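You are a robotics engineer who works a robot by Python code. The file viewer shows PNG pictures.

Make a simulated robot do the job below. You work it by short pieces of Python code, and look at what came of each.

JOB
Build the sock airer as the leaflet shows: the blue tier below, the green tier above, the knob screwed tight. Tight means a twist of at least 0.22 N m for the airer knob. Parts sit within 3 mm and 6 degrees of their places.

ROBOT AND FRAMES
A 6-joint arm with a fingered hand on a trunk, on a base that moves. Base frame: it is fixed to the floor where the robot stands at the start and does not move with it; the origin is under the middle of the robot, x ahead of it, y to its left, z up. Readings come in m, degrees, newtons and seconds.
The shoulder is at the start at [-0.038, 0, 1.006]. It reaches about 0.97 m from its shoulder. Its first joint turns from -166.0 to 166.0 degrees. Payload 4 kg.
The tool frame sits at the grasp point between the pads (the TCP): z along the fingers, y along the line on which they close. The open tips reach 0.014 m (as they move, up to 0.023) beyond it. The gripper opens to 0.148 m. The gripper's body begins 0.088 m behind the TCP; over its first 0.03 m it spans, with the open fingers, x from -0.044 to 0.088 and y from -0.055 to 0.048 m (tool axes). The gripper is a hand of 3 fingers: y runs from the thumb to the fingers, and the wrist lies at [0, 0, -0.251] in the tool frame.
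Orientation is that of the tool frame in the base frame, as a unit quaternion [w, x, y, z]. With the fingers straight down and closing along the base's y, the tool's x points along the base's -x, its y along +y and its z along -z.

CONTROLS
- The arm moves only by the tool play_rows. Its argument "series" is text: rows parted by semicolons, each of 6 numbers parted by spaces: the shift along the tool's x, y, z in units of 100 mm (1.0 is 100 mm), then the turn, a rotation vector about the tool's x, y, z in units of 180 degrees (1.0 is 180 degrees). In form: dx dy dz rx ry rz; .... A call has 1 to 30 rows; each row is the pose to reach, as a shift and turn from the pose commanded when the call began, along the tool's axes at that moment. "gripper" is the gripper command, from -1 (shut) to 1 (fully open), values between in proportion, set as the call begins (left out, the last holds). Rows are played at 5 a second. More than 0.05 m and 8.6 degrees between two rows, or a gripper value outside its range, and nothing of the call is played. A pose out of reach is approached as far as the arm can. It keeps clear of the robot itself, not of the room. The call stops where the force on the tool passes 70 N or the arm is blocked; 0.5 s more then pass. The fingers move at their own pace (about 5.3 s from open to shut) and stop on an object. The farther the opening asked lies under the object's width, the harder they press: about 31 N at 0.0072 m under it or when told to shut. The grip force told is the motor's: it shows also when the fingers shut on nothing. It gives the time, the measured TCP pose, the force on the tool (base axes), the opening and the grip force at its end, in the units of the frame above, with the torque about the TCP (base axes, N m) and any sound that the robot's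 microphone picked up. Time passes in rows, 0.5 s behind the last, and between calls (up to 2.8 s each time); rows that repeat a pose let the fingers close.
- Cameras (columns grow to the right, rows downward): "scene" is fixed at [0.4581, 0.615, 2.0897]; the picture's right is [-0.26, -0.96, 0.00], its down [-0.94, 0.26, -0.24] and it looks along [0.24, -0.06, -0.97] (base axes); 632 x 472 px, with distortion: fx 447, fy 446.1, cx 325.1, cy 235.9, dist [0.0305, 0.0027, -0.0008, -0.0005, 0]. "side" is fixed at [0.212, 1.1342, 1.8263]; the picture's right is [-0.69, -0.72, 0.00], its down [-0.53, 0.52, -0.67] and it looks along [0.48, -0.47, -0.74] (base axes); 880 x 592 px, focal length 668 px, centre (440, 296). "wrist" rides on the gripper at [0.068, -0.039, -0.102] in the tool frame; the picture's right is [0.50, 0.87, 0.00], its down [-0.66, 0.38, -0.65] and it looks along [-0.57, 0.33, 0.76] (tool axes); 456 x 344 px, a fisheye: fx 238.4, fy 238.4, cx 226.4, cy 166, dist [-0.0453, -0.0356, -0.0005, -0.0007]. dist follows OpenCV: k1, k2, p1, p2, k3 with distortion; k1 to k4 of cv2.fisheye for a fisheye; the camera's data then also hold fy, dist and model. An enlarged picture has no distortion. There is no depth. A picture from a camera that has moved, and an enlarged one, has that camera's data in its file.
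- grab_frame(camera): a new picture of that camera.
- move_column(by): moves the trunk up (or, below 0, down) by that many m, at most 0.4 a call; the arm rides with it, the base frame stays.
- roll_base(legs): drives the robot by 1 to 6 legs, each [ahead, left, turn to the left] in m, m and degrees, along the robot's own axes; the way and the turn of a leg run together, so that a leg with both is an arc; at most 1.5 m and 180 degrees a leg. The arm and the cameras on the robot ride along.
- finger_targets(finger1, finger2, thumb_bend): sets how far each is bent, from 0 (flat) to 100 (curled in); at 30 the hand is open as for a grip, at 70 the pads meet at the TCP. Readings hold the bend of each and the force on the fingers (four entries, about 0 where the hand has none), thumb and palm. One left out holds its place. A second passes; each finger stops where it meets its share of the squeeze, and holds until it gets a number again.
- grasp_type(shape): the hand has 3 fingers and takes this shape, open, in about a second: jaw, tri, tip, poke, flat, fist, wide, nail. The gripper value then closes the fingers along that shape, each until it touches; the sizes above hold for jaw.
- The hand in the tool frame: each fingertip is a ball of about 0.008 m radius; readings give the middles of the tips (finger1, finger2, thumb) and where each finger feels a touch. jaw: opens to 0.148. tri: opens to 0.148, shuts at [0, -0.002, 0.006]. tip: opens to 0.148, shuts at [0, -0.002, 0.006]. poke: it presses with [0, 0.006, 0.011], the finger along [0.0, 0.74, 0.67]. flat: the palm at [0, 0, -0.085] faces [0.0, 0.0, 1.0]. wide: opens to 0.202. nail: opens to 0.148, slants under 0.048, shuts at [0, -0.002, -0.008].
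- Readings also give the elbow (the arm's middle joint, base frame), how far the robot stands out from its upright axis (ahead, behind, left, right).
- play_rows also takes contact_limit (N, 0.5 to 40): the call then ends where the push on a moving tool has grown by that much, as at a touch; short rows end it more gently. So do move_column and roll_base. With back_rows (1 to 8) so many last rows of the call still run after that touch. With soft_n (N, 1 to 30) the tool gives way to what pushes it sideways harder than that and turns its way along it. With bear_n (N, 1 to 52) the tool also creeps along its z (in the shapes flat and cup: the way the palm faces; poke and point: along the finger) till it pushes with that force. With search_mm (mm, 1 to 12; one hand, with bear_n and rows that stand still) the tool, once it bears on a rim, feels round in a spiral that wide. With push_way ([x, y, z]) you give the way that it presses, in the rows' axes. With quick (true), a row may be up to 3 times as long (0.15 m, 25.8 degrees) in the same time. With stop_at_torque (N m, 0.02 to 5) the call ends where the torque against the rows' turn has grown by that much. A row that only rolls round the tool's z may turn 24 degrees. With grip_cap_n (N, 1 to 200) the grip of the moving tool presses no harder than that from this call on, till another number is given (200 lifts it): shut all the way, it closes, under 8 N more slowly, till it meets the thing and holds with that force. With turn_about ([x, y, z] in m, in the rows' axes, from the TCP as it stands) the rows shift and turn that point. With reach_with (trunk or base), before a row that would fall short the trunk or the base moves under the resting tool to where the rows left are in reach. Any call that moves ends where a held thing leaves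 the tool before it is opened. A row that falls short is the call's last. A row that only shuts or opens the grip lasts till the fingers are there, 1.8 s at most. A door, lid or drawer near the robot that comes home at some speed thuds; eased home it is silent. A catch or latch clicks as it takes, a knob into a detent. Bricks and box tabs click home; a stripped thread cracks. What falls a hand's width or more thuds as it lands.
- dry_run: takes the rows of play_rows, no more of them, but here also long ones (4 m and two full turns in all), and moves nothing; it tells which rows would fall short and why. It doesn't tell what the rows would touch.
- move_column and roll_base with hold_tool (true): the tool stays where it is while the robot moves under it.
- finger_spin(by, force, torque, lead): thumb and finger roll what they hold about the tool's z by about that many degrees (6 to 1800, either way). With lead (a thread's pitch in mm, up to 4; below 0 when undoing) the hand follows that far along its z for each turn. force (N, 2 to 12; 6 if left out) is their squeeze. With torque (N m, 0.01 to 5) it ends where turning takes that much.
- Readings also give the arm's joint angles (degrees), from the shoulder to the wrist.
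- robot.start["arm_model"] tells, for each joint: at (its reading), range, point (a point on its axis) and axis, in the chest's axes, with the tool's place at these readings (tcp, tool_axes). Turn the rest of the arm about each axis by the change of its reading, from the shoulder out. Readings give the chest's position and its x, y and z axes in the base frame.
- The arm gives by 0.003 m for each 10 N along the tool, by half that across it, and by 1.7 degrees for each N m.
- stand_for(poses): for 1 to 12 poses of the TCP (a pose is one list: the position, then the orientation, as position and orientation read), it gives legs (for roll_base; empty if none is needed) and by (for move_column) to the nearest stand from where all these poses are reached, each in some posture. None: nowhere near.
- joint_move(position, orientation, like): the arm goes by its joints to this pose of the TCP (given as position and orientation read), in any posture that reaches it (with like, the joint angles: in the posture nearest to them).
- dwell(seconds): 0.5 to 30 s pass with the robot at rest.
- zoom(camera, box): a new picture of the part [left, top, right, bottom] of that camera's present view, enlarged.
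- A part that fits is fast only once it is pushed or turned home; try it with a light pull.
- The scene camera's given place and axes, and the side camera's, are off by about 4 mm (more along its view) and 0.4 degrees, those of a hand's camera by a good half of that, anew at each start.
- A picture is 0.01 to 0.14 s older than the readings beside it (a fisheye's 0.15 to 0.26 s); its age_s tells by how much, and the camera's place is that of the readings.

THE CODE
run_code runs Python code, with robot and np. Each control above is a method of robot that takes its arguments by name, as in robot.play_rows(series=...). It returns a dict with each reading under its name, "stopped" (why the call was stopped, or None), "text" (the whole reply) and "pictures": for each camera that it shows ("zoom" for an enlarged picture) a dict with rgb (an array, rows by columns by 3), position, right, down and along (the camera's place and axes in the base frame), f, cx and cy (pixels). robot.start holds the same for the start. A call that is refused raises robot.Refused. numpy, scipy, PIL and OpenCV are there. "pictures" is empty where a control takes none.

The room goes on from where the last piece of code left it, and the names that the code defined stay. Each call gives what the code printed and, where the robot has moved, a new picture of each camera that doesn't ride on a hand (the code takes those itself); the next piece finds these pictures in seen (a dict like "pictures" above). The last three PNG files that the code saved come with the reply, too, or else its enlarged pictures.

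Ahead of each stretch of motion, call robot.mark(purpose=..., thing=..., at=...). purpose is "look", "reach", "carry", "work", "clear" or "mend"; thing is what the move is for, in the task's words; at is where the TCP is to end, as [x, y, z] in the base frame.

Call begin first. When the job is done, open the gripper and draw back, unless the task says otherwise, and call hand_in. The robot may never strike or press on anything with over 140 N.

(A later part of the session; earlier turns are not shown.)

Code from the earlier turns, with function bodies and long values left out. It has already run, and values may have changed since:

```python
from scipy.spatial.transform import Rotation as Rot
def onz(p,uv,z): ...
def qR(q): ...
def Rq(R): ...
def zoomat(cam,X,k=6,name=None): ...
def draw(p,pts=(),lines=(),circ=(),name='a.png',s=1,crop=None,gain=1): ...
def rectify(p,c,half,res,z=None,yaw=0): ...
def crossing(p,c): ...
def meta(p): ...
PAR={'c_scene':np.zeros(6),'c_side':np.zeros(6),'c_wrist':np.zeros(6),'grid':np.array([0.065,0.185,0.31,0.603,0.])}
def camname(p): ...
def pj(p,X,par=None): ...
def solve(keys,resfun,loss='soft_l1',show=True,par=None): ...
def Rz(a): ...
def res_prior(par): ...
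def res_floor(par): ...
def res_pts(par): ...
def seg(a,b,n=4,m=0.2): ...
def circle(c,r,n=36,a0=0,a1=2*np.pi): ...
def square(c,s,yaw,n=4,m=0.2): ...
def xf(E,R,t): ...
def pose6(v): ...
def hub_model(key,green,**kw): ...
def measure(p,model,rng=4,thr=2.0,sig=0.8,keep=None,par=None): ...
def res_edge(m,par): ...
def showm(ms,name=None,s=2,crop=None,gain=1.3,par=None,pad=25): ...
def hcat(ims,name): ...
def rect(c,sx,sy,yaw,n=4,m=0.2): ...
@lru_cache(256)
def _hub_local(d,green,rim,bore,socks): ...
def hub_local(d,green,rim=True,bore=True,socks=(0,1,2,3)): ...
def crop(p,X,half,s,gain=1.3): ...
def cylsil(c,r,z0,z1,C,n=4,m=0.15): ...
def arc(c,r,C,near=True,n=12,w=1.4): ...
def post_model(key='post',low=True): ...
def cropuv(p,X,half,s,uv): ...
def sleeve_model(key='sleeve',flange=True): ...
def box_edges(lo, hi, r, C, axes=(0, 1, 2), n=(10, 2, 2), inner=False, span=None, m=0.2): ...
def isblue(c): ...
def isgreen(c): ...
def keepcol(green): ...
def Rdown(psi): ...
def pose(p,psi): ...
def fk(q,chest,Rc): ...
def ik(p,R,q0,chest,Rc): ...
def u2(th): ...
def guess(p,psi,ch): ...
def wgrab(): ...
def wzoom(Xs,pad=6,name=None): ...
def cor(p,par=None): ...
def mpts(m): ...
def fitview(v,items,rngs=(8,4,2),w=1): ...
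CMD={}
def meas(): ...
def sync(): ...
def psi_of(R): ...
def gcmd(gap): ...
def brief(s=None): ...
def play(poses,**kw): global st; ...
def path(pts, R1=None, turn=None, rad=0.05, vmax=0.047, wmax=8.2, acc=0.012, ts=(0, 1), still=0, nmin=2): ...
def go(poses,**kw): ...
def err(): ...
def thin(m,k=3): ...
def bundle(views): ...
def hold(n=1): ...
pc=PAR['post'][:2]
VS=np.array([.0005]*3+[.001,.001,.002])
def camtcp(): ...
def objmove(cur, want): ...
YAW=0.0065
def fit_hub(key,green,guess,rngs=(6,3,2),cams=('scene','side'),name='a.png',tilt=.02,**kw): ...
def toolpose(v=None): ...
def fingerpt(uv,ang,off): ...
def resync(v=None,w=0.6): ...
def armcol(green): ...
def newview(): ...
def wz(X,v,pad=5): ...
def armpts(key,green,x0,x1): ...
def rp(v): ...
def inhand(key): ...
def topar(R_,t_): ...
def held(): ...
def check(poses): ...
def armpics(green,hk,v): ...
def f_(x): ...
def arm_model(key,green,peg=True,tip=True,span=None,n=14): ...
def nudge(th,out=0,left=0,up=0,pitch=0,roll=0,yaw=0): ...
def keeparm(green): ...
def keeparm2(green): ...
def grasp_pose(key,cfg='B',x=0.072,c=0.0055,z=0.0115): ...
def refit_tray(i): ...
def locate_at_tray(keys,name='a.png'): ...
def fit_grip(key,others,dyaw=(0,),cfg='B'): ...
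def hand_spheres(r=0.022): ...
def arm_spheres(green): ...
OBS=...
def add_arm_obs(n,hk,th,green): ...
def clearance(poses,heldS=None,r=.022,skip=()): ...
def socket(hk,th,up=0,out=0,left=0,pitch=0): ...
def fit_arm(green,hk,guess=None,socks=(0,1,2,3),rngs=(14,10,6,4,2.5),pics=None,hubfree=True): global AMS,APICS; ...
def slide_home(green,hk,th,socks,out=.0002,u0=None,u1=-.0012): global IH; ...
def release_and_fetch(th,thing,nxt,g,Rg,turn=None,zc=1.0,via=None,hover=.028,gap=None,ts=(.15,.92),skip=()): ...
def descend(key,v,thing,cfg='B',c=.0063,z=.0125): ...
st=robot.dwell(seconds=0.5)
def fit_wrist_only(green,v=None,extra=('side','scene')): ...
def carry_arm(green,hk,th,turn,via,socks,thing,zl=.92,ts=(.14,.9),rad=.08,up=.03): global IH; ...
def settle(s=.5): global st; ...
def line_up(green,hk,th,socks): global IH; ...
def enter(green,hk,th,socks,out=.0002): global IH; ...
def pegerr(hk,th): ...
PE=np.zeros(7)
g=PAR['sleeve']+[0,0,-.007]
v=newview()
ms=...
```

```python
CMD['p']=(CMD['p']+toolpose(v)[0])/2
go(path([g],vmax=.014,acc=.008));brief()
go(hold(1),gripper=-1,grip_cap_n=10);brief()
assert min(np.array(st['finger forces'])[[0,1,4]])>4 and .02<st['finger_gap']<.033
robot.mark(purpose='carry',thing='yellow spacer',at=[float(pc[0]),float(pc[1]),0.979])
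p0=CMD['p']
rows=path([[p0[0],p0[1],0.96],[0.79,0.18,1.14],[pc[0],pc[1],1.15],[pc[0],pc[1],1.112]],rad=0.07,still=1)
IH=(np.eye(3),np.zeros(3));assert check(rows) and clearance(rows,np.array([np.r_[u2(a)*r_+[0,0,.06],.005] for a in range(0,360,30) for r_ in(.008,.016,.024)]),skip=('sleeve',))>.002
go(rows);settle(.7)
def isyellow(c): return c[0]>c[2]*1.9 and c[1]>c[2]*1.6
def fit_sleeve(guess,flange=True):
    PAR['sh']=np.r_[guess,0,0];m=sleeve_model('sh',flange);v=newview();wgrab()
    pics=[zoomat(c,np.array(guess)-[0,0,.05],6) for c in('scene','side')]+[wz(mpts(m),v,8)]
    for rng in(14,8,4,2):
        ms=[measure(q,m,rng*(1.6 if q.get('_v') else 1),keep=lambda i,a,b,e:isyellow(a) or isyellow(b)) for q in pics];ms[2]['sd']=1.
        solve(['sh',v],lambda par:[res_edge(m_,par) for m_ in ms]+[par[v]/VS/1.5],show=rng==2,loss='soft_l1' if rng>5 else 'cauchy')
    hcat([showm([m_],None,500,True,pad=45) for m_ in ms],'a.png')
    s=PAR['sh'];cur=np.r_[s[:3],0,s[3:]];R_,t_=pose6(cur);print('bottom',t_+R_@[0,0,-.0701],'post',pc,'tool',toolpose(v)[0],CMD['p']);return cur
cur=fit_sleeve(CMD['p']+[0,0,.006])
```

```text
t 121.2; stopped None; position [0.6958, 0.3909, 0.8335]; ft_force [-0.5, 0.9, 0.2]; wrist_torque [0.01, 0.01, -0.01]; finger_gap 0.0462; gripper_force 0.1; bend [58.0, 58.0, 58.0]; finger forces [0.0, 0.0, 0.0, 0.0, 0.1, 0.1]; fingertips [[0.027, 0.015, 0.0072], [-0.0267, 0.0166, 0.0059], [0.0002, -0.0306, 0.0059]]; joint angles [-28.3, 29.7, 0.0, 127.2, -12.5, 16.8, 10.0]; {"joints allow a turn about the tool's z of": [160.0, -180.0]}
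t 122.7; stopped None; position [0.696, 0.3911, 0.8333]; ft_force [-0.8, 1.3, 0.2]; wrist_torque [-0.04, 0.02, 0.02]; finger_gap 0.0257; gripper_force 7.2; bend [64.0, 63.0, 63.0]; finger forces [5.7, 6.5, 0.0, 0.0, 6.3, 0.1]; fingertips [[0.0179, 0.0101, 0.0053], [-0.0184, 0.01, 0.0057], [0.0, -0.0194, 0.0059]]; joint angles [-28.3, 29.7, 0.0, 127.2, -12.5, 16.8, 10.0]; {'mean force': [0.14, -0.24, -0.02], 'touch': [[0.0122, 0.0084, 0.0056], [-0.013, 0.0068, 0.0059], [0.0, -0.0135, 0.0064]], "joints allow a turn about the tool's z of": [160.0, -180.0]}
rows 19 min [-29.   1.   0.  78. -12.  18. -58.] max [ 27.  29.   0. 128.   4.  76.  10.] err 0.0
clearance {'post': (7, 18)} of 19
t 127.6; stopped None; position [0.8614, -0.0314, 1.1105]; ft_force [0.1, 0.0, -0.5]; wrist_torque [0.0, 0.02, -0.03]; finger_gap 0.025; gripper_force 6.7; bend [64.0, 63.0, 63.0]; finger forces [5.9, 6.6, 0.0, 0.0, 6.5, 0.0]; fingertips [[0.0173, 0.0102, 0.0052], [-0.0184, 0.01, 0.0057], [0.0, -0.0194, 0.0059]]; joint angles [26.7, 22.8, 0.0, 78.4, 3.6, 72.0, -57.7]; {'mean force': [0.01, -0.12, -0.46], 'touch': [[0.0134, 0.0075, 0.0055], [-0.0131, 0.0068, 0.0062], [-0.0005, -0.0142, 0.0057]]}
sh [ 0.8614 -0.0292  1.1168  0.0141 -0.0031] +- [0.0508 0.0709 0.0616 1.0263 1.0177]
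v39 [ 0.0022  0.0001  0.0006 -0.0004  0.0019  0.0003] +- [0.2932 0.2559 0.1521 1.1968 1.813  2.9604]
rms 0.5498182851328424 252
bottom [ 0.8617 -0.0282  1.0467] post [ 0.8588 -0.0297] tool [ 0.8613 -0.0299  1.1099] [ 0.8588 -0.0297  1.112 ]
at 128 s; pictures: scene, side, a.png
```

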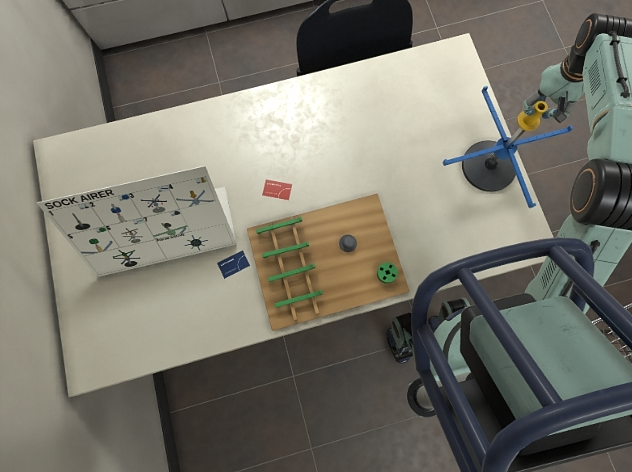

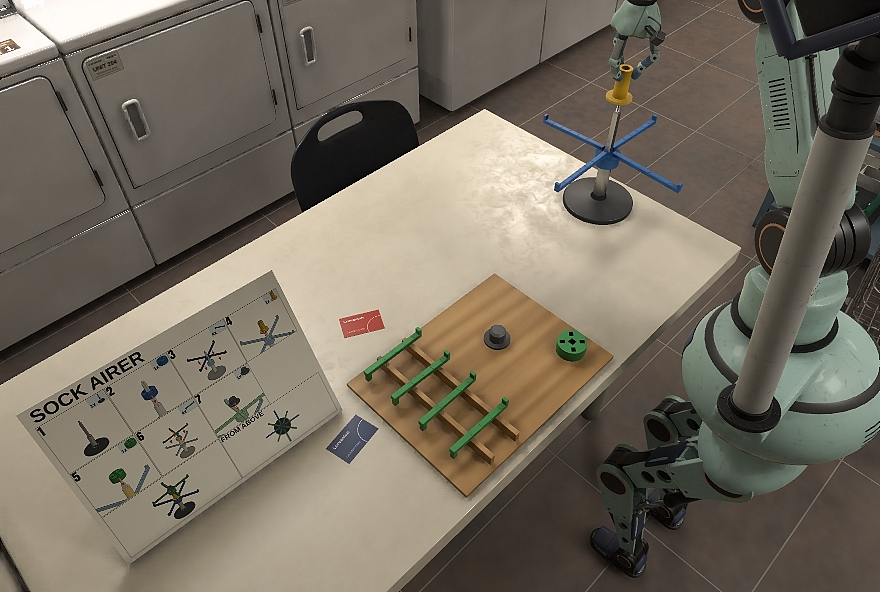

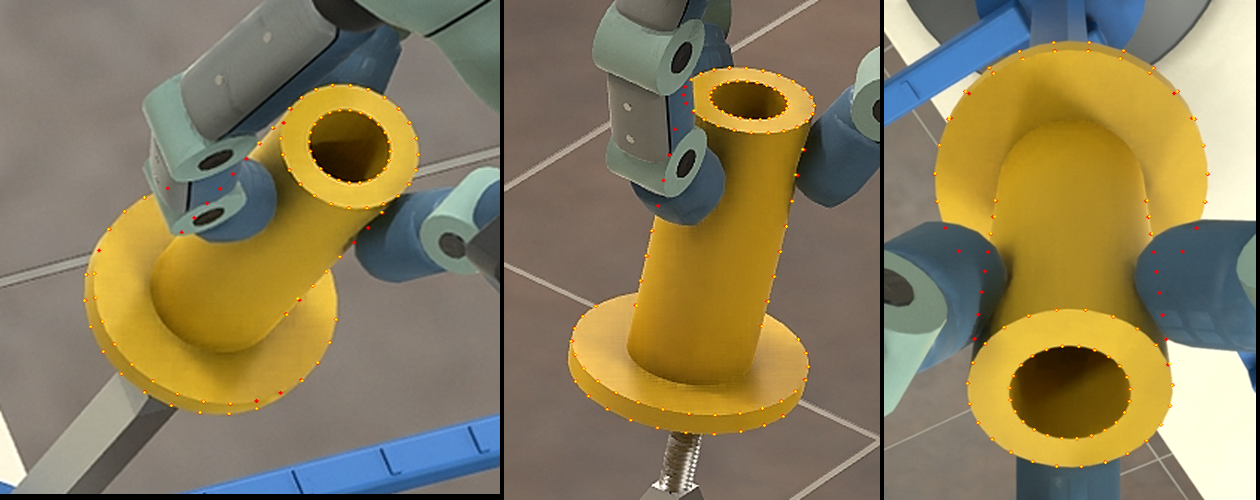

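```python
def fit_post(low=True,zmin=.925,zmax=2):
    ps=[zoomat(c,[*PAR['post'][:2],.98],6) for c in('scene','side')];p0=PAR['post'].copy()
    for rng in(4,2):
        ms=[measure(q,post_model(),rng,keep=lambda i,a,b,e:zmin<e[2]<zmax) for q in ps]
        solve(['post'],lambda par:[res_edge(m,par) for m in ms]+[(par['post']-p0)/[.002,.002,.00005,.03]],show=rng==2,loss='cauchy')
    return PAR['post'][:2].copy()
pc=fit_post(zmax=1.02)
p1,R1=objmove(cur,[*pc,1.040+.0701,0]);p2=p1-[0,0,.018]
go(path([p1,p2],R1,vmax=.005,acc=.004,ts=(0,.5),rad=.004,still=1),contact_limit=4);brief()
cur=fit_sleeve([*pc,1.022+.0701])
```

```text
post [ 0.8579 -0.0286  1.0117  0.01  ] +- [0.0587 0.0934 0.0506 5.6293]
rms 0.4952631848487818 95
t 129.3; stopped None; position [0.8583, -0.0307, 1.0868]; ft_force [0.1, 0.1, 1.2]; wrist_torque [0.01, -0.03, -0.01]; finger_gap 0.025; gripper_force 7.3; bend [64.0, 63.0, 63.0]; finger forces [5.9, 6.6, 0.0, 0.0, 6.6, 0.1]; fingertips [[0.0173, 0.0102, 0.0052], [-0.0184, 0.01, 0.0057], [0.0, -0.0194, 0.0059]]; joint angles [26.4, 23.2, 0.0, 81.8, 3.1, 68.2, -57.5]; {'touch': [[0.0136, 0.0083, 0.0056], [-0.0131, 0.0073, 0.0062], [-0.0004, -0.0143, 0.0056]], "joints allow a turn about the tool's z of": [230.0, -110.0]}
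sh [ 0.8583 -0.0286  1.0936  0.0059 -0.0003] +- [0.0507 0.0726 0.0641 1.0182 1.0035]
v40 [-0.0001  0.0001  0.0001  0.0002  0.0022  0.0001] +- [0.2727 0.251  0.1522 1.1513 1.7309 2.8787]
rms 0.5631233990206796 250
bottom [ 0.8584 -0.0282  1.0235] post [ 0.8579 -0.0286] tool [ 0.8581 -0.0293  1.0869] [ 0.8553 -0.0292  1.0874]
at 129 s; pictures: scene, side, a.png
```

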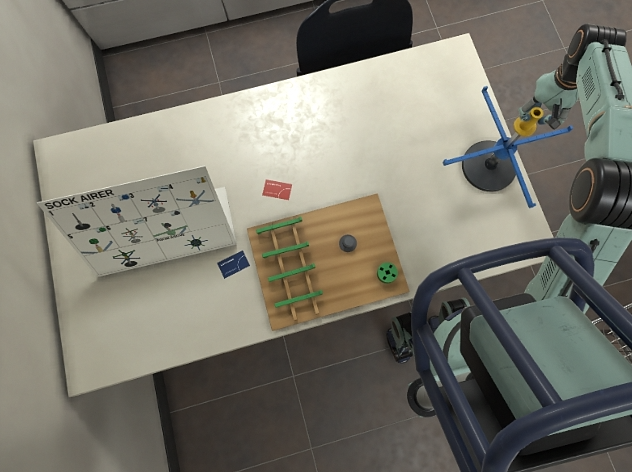

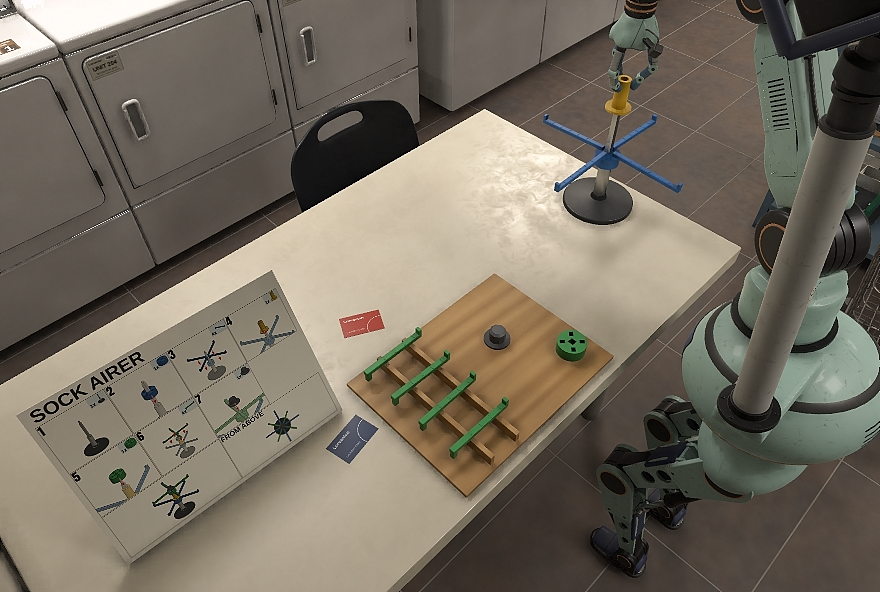

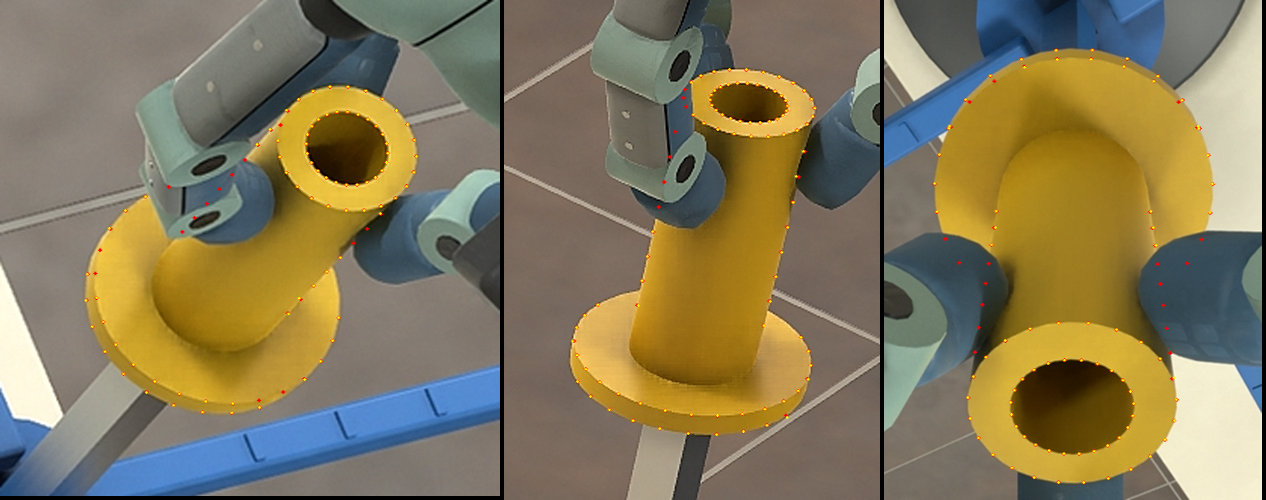

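```python
p1,R1=objmove(cur,[*pc,1.020+.0701,0]);p2,_=objmove(cur,[*pc,0.9145+.0701,0])
go(path([p1,p2],R1,vmax=.005,acc=.004,ts=(0,.15),rad=.002),contact_limit=4);brief()
cur=fit_sleeve([*pc,st['position'][2]+.0067])
```

```text
STOPPED stopped in row 22: the force on the tool changed by as much as was asked; the commanded pose now lies on the row's line, as far along as the tool got
t 134.1; stopped stopped in row 22: the force on the tool changed by as much as was asked; the commanded pose now lies on the row's line, as far along as the tool got; position [0.8558, -0.0298, 0.9909]; ft_force [1.5, -0.4, -0.7]; wrist_torque [-0.04, -0.03, -0.02]; finger_gap 0.0256; gripper_force 10.2; bend [64.0, 64.0, 63.0]; finger forces [8.6, 9.1, 0.0, 0.1, 8.6, 0.0]; fingertips [[0.0183, 0.0098, 0.0053], [-0.0167, 0.0112, 0.0061], [-0.0004, -0.0184, 0.0047]]; joint angles [25.8, 28.6, 0.0, 89.4, 2.9, 55.0, -57.3]; {'touch': [[0.0128, 0.0076, 0.0046], [-0.0129, 0.0077, 0.0057], [0.0001, -0.013, 0.0051]], "joints allow a turn about the tool's z of": [230.0, -110.0], 'stopped in row 22': "the force on the tool changed by as much as was asked; the commanded pose now lies on the row's line, as far along as the tool got"}
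sh [ 0.8569 -0.0285  0.9981 -0.0016 -0.0005] +- [0.0614 0.0934 0.0901 1.0736 1.0097]
v41 [ 0.     -0.0004  0.      0.0002  0.0006 -0.0004] +- [0.246  0.2722 0.1884 1.1672 1.3479 2.9847]
rms 0.7663373558280928 214
bottom [ 0.857  -0.0286  0.928 ] post [ 0.8579 -0.0286] tool [ 0.8563 -0.0297  0.9912] [ 0.8558 -0.0298  0.9909]
at 134 s; pictures: scene, side, a.png
```

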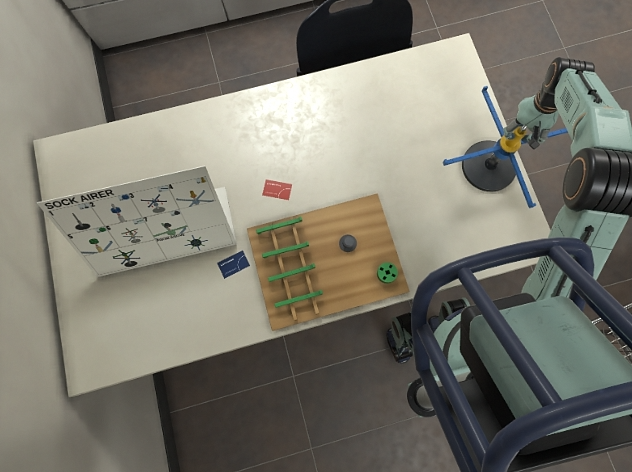

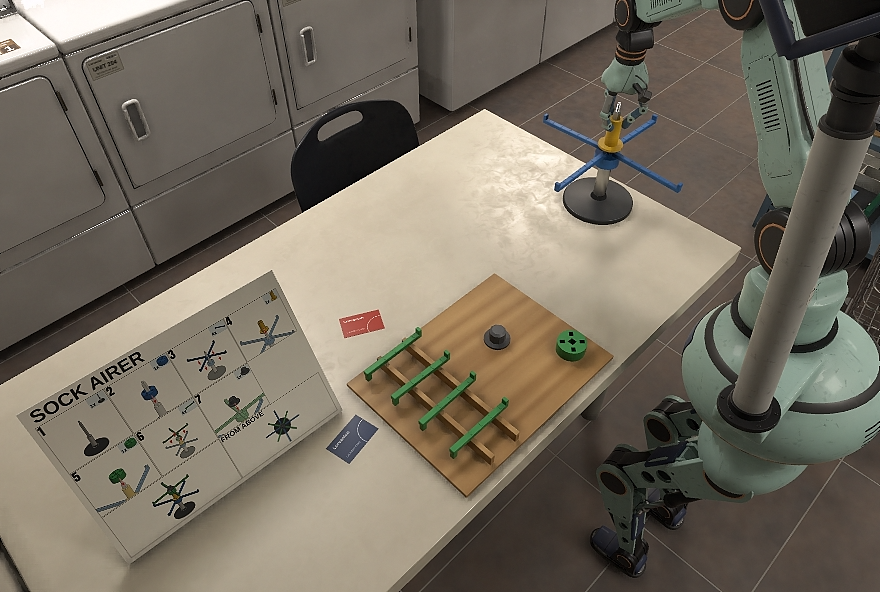

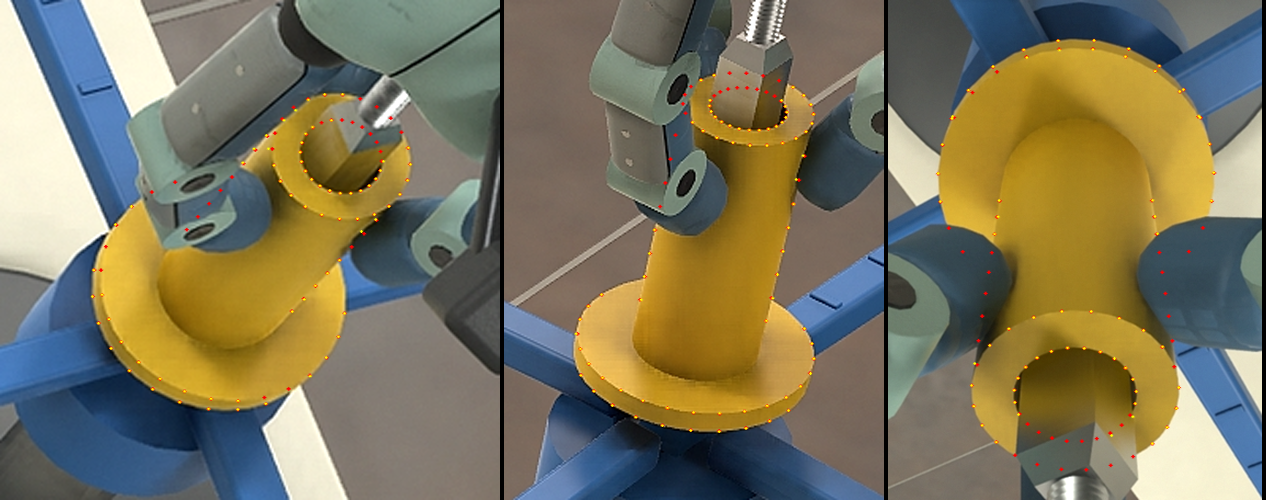

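```python
p0=CMD['p']
go([(p0+[.0012,0,-d],CMD['R']) for d in(.002,.005,.008,.0105,.012,.0135)],contact_limit=4);brief()
cur=fit_sleeve([*pc,st['position'][2]+.007])
```

```text
t 135.6; stopped None; position [0.8586, -0.0314, 0.9797]; ft_force [0.1, -1.0, 1.6]; wrist_torque [-0.01, -0.04, -0.01]; finger_gap 0.0255; gripper_force 7.2; bend [64.0, 63.0, 63.0]; finger forces [6.0, 7.1, 0.0, 0.0, 6.9, 0.0]; fingertips [[0.0183, 0.0098, 0.0053], [-0.0177, 0.01, 0.006], [0.0002, -0.0194, 0.0061]]; joint angles [25.7, 29.6, 0.0, 89.8, 2.9, 53.6, -57.2]; {'touch': [[0.0126, 0.0078, 0.0048], [-0.0122, 0.007, 0.0063], [-0.0007, -0.0141, 0.0061]], "joints allow a turn about the tool's z of": [230.0, -110.0]}
sh [ 0.8572 -0.0289  0.9867  0.0014  0.0012] +- [0.0633 0.0932 0.0918 1.0852 1.0998]
v42 [-0.0006  0.0005  0.001   0.0002  0.0014  0.0002] +- [0.3281 0.2762 0.196  1.1877 1.9639 2.9795]
rms 0.8137274465578271 217
bottom [ 0.8571 -0.0288  0.9166] post [ 0.8579 -0.0286] tool [ 0.857  -0.0297  0.9798] [ 0.857  -0.0298  0.9774]
at 136 s; pictures: scene, side, a.png
```

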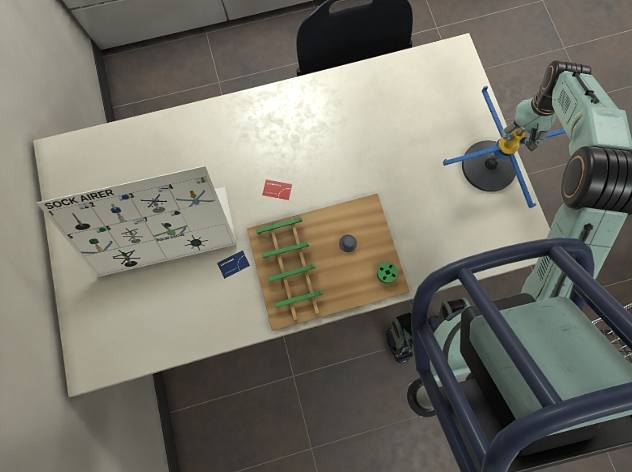

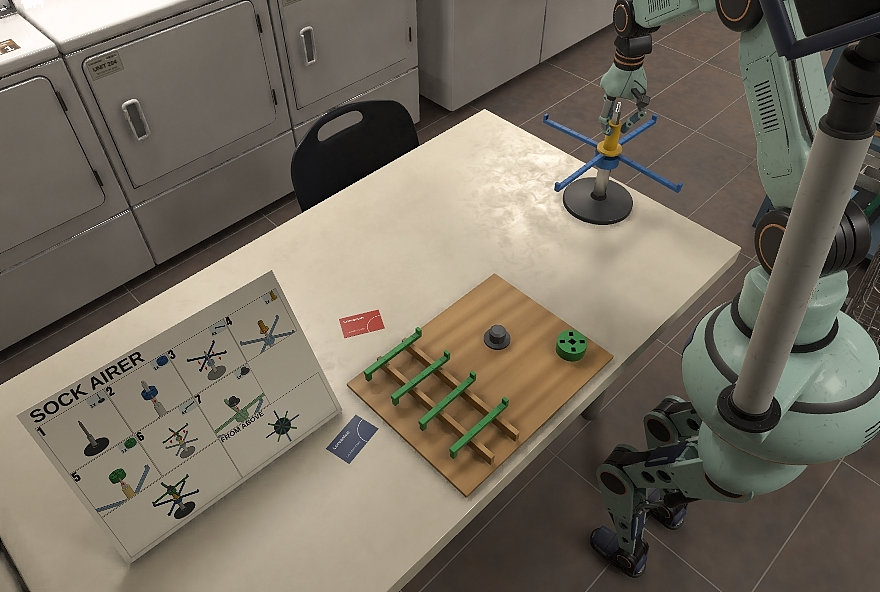

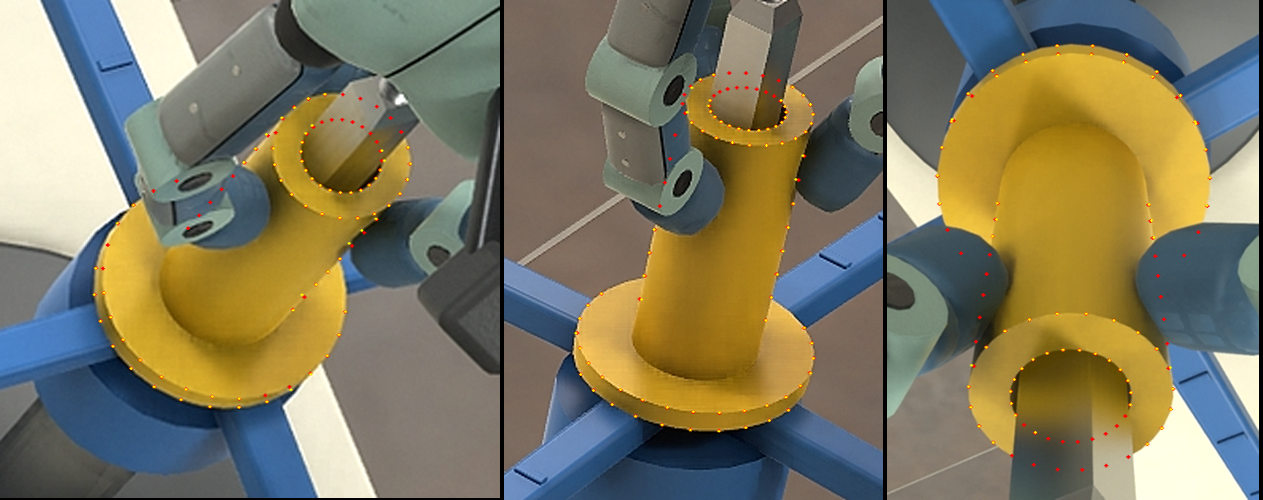

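```python
CMD['p']=toolpose('v42')[0]-[0,0,.0007]
hg=PAR['h_green'];g=np.r_[hg[:2],.7935];p0=CMD['p'];del OBS['sleeve']
rows=path([[p0[0],p0[1],1.115],[0.76,0.17,1.07],g+[0,0,.13],g+[0,0,.04]],Rdown(-60),rad=.055,still=2)
print(check(rows+[(g+[0,0,z],Rdown(-60)) for z in(.03,.02,.01,0)]),clearance(rows,r=.03))
row=np.r_[CMD['R'].T@(g-CMD['p'])*10,Rot.from_matrix(CMD['R'].T@Rdown(-60)).as_rotvec()/np.pi]
print(robot.dry_run(series=' '.join(f'{x:.5f}' for x in row))['text'])
robot.mark(purpose='clear',thing='yellow spacer',at=[float(p0[0]),float(p0[1]),1.08])
go(hold(1),gripper=gcmd(.042));brief()
robot.mark(purpose='reach',thing='green hub',at=[float(x) for x in g])
go(rows,gripper=gcmd(.076));brief()
v=newview();wgrab()
ms=fitview(v,[(wz(mpts(m),v),m,k) for m,k in((hub_model('h_green',1),keepcol(1)),)],(14,7,3,2),w=1.5)
print(CMD['p'],toolpose(v)[0],camtcp(),np.degrees(Rot.from_matrix(toolpose(v)[1]@CMD['R'].T).as_rotvec()))
hcat([showm([m],None,1.2) for m in ms],'a.png');zoomat('scene',[*pc,.95],3.5,'b.png');
```

```text
rows 25 min [-35.   0.   0.  86. -72.   4. -57.] max [ 26.  33.   0. 141.   3.  68.  76.] err 0.0
clearance {'post': (9, 3), 'b180': (48, 1), 'b270': (51, 1), 'b90': (44, 1), 'b0': (48, 1)} of 21
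True 0.009451069455910588
every row is in reach
fingertips at the last pose, as now bent (base frame): [[0.614, 0.406, 0.786], [0.632, 0.375, 0.786], [0.597, 0.375, 0.785]]
t 136.6; stopped None; position [0.8585, -0.0314, 0.9792]; ft_force [-0.9, 0.3, 0.2]; wrist_torque [-0.01, -0.01, -0.03]; finger_gap 0.0422; gripper_force 0.0; bend [59.0, 59.0, 59.0]; finger forces [0.0, 0.1, 0.0, 0.1, 0.0, 0.1]; fingertips [[0.0264, 0.0141, 0.0047], [-0.0248, 0.0147, 0.0061], [-0.0005, -0.0285, 0.0063]]; joint angles [25.7, 29.6, 0.0, 89.8, 2.9, 53.6, -57.2]; {'mean force': [-0.21, 0.1, 0.76], "joints allow a turn about the tool's z of": [230.0, -110.0]}
t 140.9; stopped None; position [0.6137, 0.3861, 0.8305]; ft_force [-0.8, 0.6, 0.5]; wrist_torque [-0.01, 0.03, -0.02]; finger_gap 0.0755; gripper_force 0.1; bend [49.0, 50.0, 50.0]; finger forces [0.0, 0.1, 0.0, 0.0, 0.0, 0.0]; fingertips [[0.0399, 0.0232, 0.0059], [-0.0404, 0.0225, 0.0065], [-0.0004, -0.0466, 0.0058]]; joint angles [-34.8, 26.5, 0.0, 140.3, -32.9, 8.3, 37.2]; {'mean force': [0.45, 0.41, 0.17], "joints allow a turn about the tool's z of": [140.0, -210.0]}
v43 [-0.0009  0.0001 -0.0005 -0.0004  0.0014 -0.0015] +- [0.1951 0.1877 0.1787 1.1838 1.4826 0.7846]
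rms 0.6952059302435832 121
[0.6134 0.3867 0.8335] [0.611  0.3868 0.8315] [0.6121 0.3869 0.8322] [-0.1273 -0.0715 -0.0608]
at 141 s; pictures: scene, side, a.png, b.png
```

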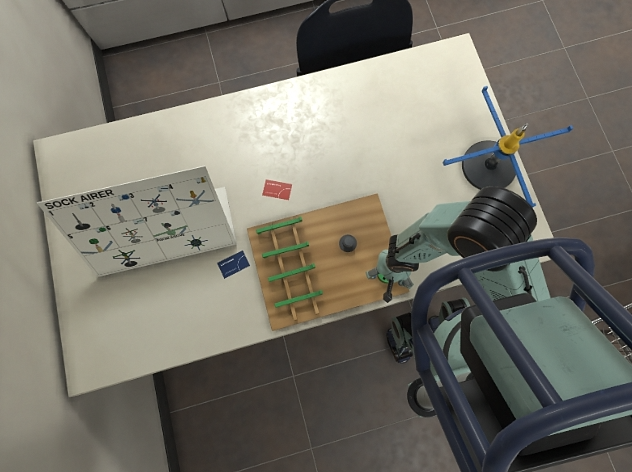

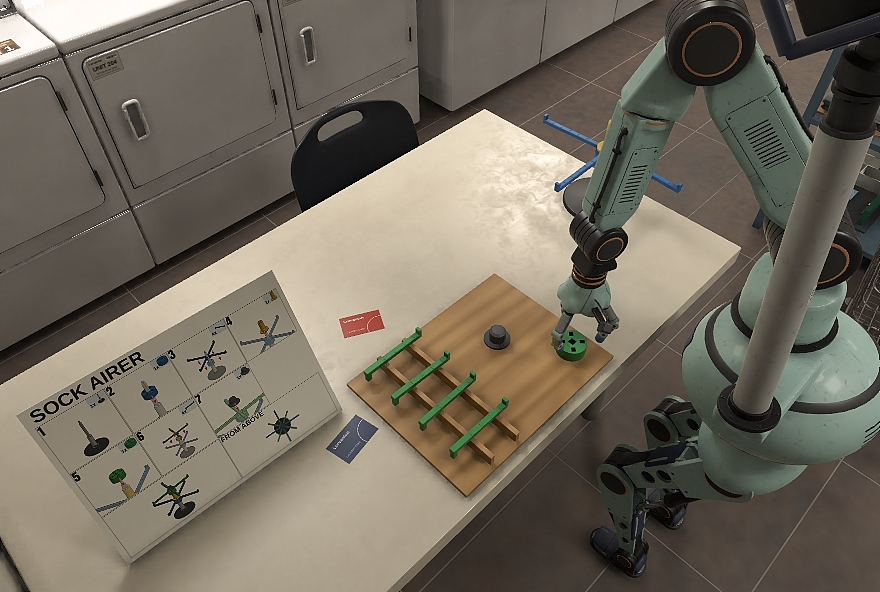

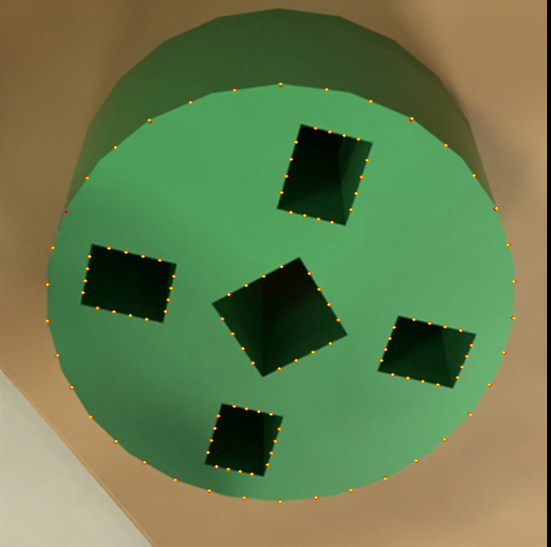

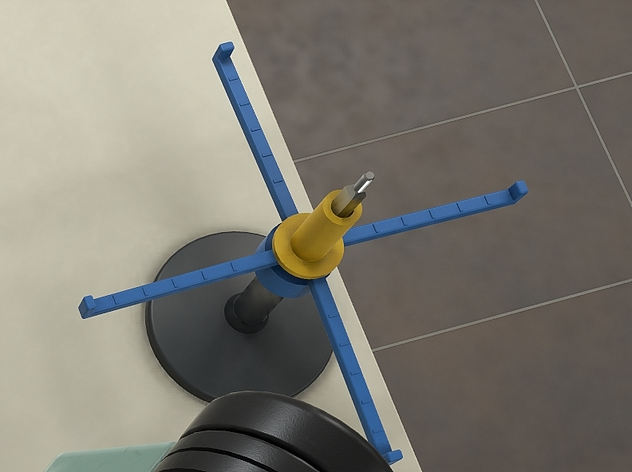

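```python
CMD['p']=CMD['p']*.25+toolpose(v)[0]*.75
go(path([g],vmax=.007,acc=.005));brief()
assert not st['stopped']
go(hold(1),gripper=-1,grip_cap_n=12);brief()
assert min(np.array(st['finger forces'])[[0,1,4]])>4 and .05<st['finger_gap']<.06
robot.mark(purpose='carry',thing='green hub',at=[float(pc[0]),float(pc[1]),1.010])
p0=CMD['p']
rows=path([[p0[0],p0[1],0.93],[0.74,0.19,1.10],[pc[0],pc[1],1.11],[pc[0],pc[1],1.073]],rad=0.07,acc=.006,still=1)
IH=(np.eye(3),np.zeros(3));assert check(rows) and clearance(rows,np.array([np.r_[u2(a)*r_+[0,0,.02],.005] for a in range(0,360,30) for r_ in(.008,.016,.025)]),r=.035)>.002
go(rows);settle(.7)
pc=fit_post(zmin=.99,zmax=1.03)
fit_hub('hh',1,np.r_[st['position']+np.array([0,.001,.0025]),hg[3],0,0],rngs=(10,6,3,2));
```

```text
t 142.8; stopped None; position [0.6166, 0.3859, 0.7927]; ft_force [-0.2, -0.1, 0.5]; wrist_torque [-0.02, -0.01, 0.0]; finger_gap 0.0755; gripper_force 0.1; bend [49.0, 50.0, 50.0]; finger forces [0.0, 0.0, 0.0, 0.0, 0.0, 0.0]; fingertips [[0.0399, 0.0232, 0.0059], [-0.0404, 0.0225, 0.0065], [-0.0004, -0.0466, 0.0058]]; joint angles [-33.8, 33.6, 0.0, 138.7, -71.1, 4.6, 74.7]; {"joints allow a turn about the tool's z of": [100.0, -260.0]}
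t 144.4; stopped None; position [0.6166, 0.3858, 0.7928]; ft_force [0.4, 1.0, 0.9]; wrist_torque [0.01, -0.02, -0.01]; finger_gap 0.0555; gripper_force 12.0; bend [56.0, 56.0, 55.0]; finger forces [11.2, 10.1, 0.1, 0.0, 11.3, 0.1]; fingertips [[0.0295, 0.0173, 0.0059], [-0.0308, 0.0175, 0.0047], [0.0002, -0.0346, 0.0048]]; joint angles [-33.8, 33.6, 0.0, 138.7, -71.1, 4.6, 74.7]; {'mean force': [-0.17, 0.01, 0.17], 'touch': [[0.0261, 0.014, 0.0059], [-0.0248, 0.0138, 0.0051], [-0.0001, -0.0301, 0.0047]], "joints allow a turn about the tool's z of": [100.0, -260.0]}
rows 24 min [-35.  -4.   0.  82. -66.   5. -58.] max [ 27.  33.   0. 141.   4.  70.  70.] err 0.0
clearance {'post': (8, 23)} of 24
t 150.3; stopped None; position [0.8594, -0.0306, 1.0747]; ft_force [0.3, -0.8, -0.5]; wrist_torque [-0.03, 0.01, -0.01]; finger_gap 0.055; gripper_force 12.1; bend [56.0, 56.0, 55.0]; finger forces [11.1, 9.9, 0.0, 0.0, 12.6, 0.0]; fingertips [[0.0303, 0.0174, 0.0062], [-0.0306, 0.0177, 0.0062], [0.0002, -0.0346, 0.0048]]; joint angles [26.5, 23.8, 0.0, 82.9, 3.6, 66.4, -57.7]; {'mean force': [-0.21, -0.13, -0.49], 'touch': [[0.0263, 0.0147, 0.0064], [-0.0253, 0.0143, 0.0065], [0.0001, -0.0313, 0.0046]]}
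post [ 0.8579 -0.0286  1.0117  0.0087] +- [0.0692 0.0989 0.0507 9.5377]
rms 0.6753590691749516 46
hh [ 0.8578 -0.0289  1.0767 -0.7735  0.0058 -0.0066] +- [0.0368 0.057  0.0538 1.6525 1.4397 1.8529]
rms 0.23862505964878578 198
at 150 s; pictures: scene, side, a.png
```

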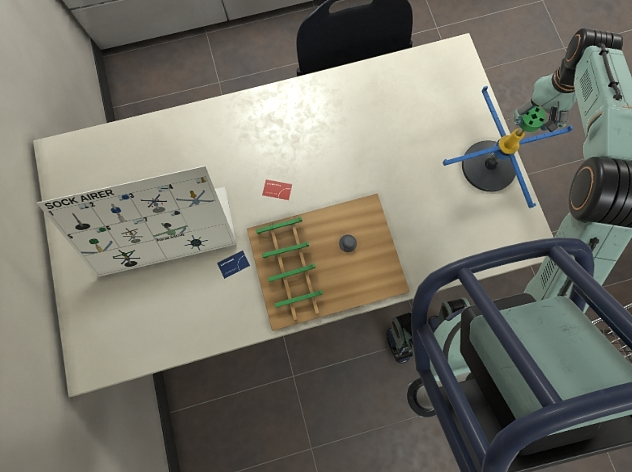

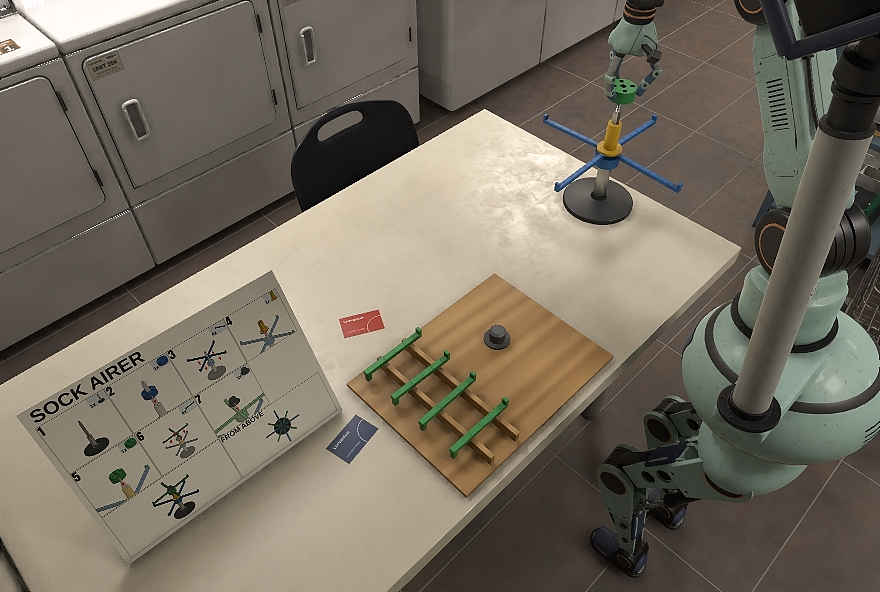

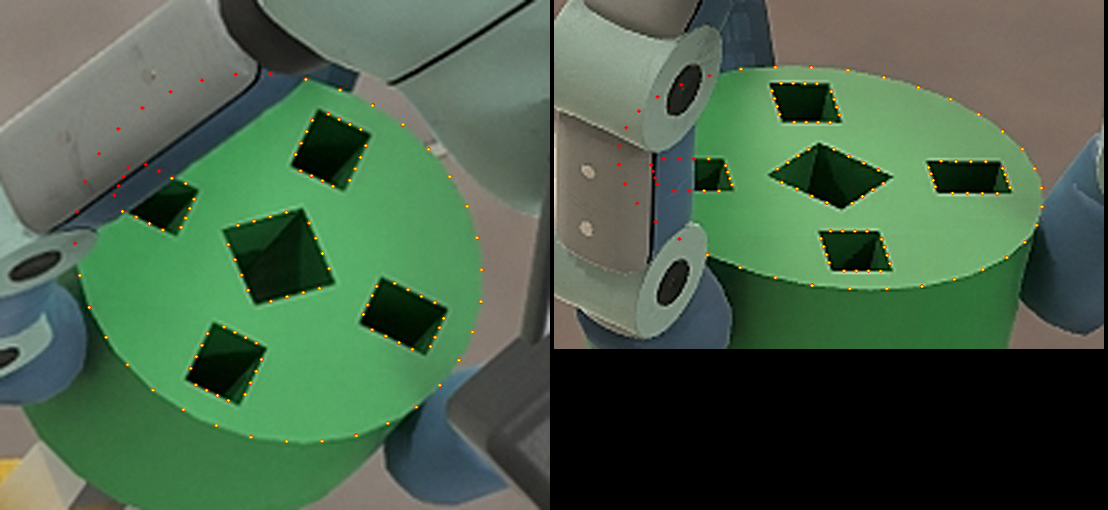

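```python
p1,R1=objmove(PAR['hh'],[pc[0]+.0002,pc[1]+.0002,1.058,YAW-np.pi/4]);p2=p1+[.0002,0,1.0108-1.058]
go(path([p1,p2],R1,vmax=.005,acc=.003,ts=(0,.3),rad=.005,still=1),contact_limit=5);brief()
fit_hub('hg',1,[*pc,st['position'][2]+.0025,hg[3],0,0],rngs=(10,6,3,2),bore=False);
```

```text
t 153.7; stopped None; position [0.8583, -0.0298, 1.0091]; ft_force [-0.3, -0.5, 3.6]; wrist_torque [0.03, 0.01, -0.01]; finger_gap 0.0546; gripper_force 11.7; bend [56.0, 56.0, 55.0]; finger forces [11.0, 10.0, 0.1, 0.0, 12.6, 0.0]; fingertips [[0.0305, 0.0158, 0.0057], [-0.0286, 0.0163, 0.0056], [-0.0006, -0.0361, 0.006]]; joint angles [25.8, 27.7, 0.0, 87.6, 3.2, 57.8, -56.8]; {'touch': [[0.0264, 0.0141, 0.0057], [-0.0248, 0.0142, 0.0062], [0.0006, -0.0315, 0.0065]], "joints allow a turn about the tool's z of": [230.0, -110.0]}
hg [ 0.8584 -0.0286  1.0124 -0.7757 -0.0036 -0.0014] +- [0.0451 0.0716 0.0698 1.8574 1.6777 2.0616]
rms 0.4135692336960049 152
at 154 s; pictures: scene, side, a.png
```

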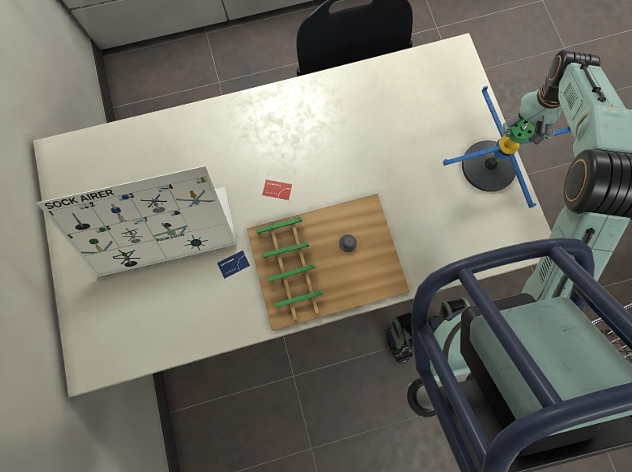

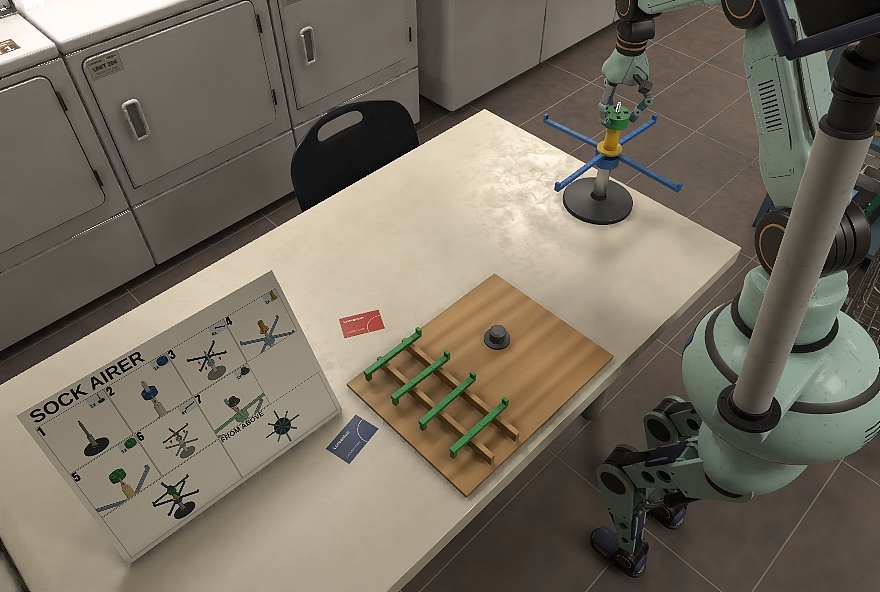

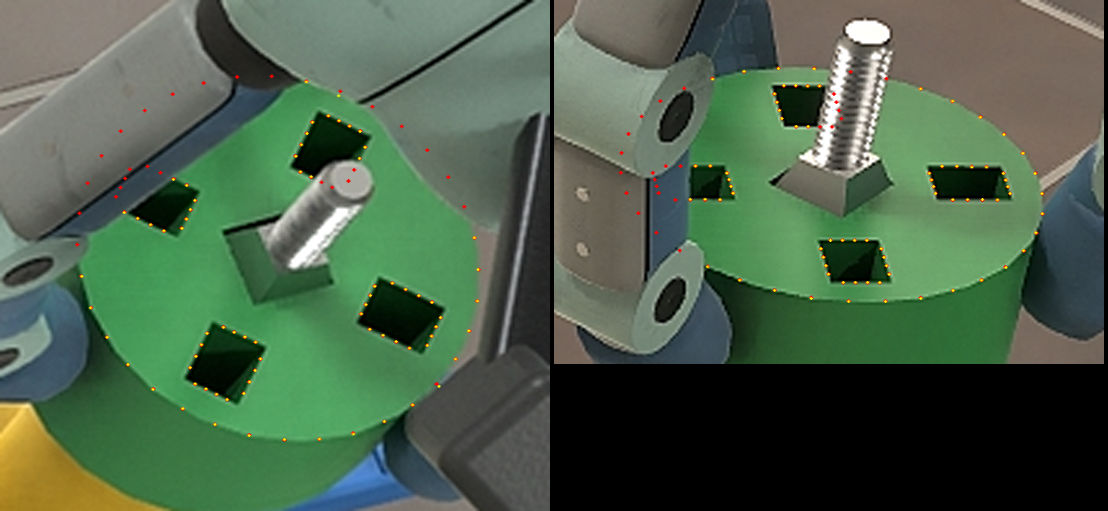

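```python
for i in(1,3,5,7): refit_tray(i)
v=newview();wgrab();m=hub_model('hg',1,bore=False);fitview(v,[(wz(mpts(m),v),m,keepcol(1))],(14,7,3,2),w=1.5)
print(CMD['p'],toolpose(v)[0],np.degrees(Rot.from_matrix(toolpose(v)[1]@CMD['R'].T).as_rotvec()))
CMD['p']=toolpose(v)[0]-[0,0,.001];CMD['R']=Rot.from_rotvec(Rot.from_matrix(toolpose(v)[1]@CMD['R'].T).as_rotvec()*.6).as_matrix()@CMD['R']
OBS['hubg']=([*pc,0.98],[*pc,0.984],.03)
robot.mark(purpose='clear',thing='green hub',at=[float(x) for x in CMD['p']+[0,0,.035]])
go(hold(1),gripper=gcmd(.068));brief();assert st['finger_gap']>.063
go(path([CMD['p']+[0,0,.035]]))
g,Rg=grasp_pose('a1');p0=CMD['p']
rows=path([[p0[0],p0[1],1.11],[.79,.2,1.07],g+[0,0,.11],g+[0,0,.028]],Rg,rad=.04,ts=(.15,.92),still=2)
assert check(rows) and clearance(rows,r=.025)>.003
robot.mark(purpose='reach',thing='green arm',at=[float(x) for x in g])
go(rows,gripper=gcmd(.031));brief()
v=locate_at_tray(['a1','a3','a7'])
```

```text
a1 moved [-0.0206  0.0185  0.0465  0.0236]
a3 moved [-0.0146 -0.0237 -0.0127  0.0442]
a5 moved [-1.5121 -0.0292 -0.0534  5.6345]
a7 moved [ 0.1361 -0.0919 -0.2277 -0.1249]
v44 [0.0014 0.0008 0.0004 0.001  0.0007 0.0003] +- [0.1133 0.1492 0.1364 1.2071 1.1375 0.8742]
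rms 0.8682099395400215 97
[ 0.8584 -0.0282  1.0071] [ 0.8597 -0.0289  1.0103] [-0.1947 -0.2533 -0.2278]
t 154.7; stopped None; position [0.8611, -0.0294, 1.0088]; ft_force [0.1, 0.0, 0.1]; wrist_torque [-0.01, 0.01, 0.02]; finger_gap 0.0686; gripper_force 0.1; bend [51.0, 52.0, 51.0]; finger forces [0.1, 0.0, 0.1, 0.1, 0.0, 0.0]; fingertips [[0.0369, 0.0212, 0.0068], [-0.0358, 0.0206, 0.006], [-0.0005, -0.0416, 0.0051]]; joint angles [25.8, 27.7, 0.0, 87.7, 3.2, 57.6, -56.8]; {'mean force': [-0.15, -0.11, 1.46], "joints allow a turn about the tool's z of": [230.0, -110.0]}
rows 25 min [-61.   5.   0.  82. -13.  32. -57.] max [ 26.  42.   0. 121.   3.  70.  11.] err 0.0
clearance {'post': (6, 1), 'hubg': (21, 1)} of 25
t 160.9; stopped None; position [0.6017, 0.648, 0.8309]; ft_force [-0.2, 0.3, 0.2]; wrist_torque [0.01, -0.02, 0.0]; finger_gap 0.0307; gripper_force 0.1; bend [62.0, 62.0, 62.0]; finger forces [0.1, 0.1, 0.1, 0.0, 0.0, 0.0]; fingertips [[0.0204, 0.0116, 0.0055], [-0.0199, 0.011, 0.0058], [-0.0001, -0.0229, 0.0064]]; joint angles [-60.5, 42.2, 0.0, 103.3, -12.8, 31.3, 11.0]; {'mean force': [-0.05, -0.27, -0.22], "joints allow a turn about the tool's z of": [160.0, -180.0]}
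v45 [-0.      0.0004 -0.0003 -0.0003  0.003  -0.0002] +- [0.0907 0.2041 0.1744 0.9142 0.6826 0.5092]
rms 0.6250700185376282 122
cmd [0.6013 0.6497 0.8325] fit [0.6003 0.649  0.8318] cam [0.6007 0.6487 0.8324] rot [ 0.2664  0.0207 -0.1361]
at 161 s; pictures: scene, side, a.png
```

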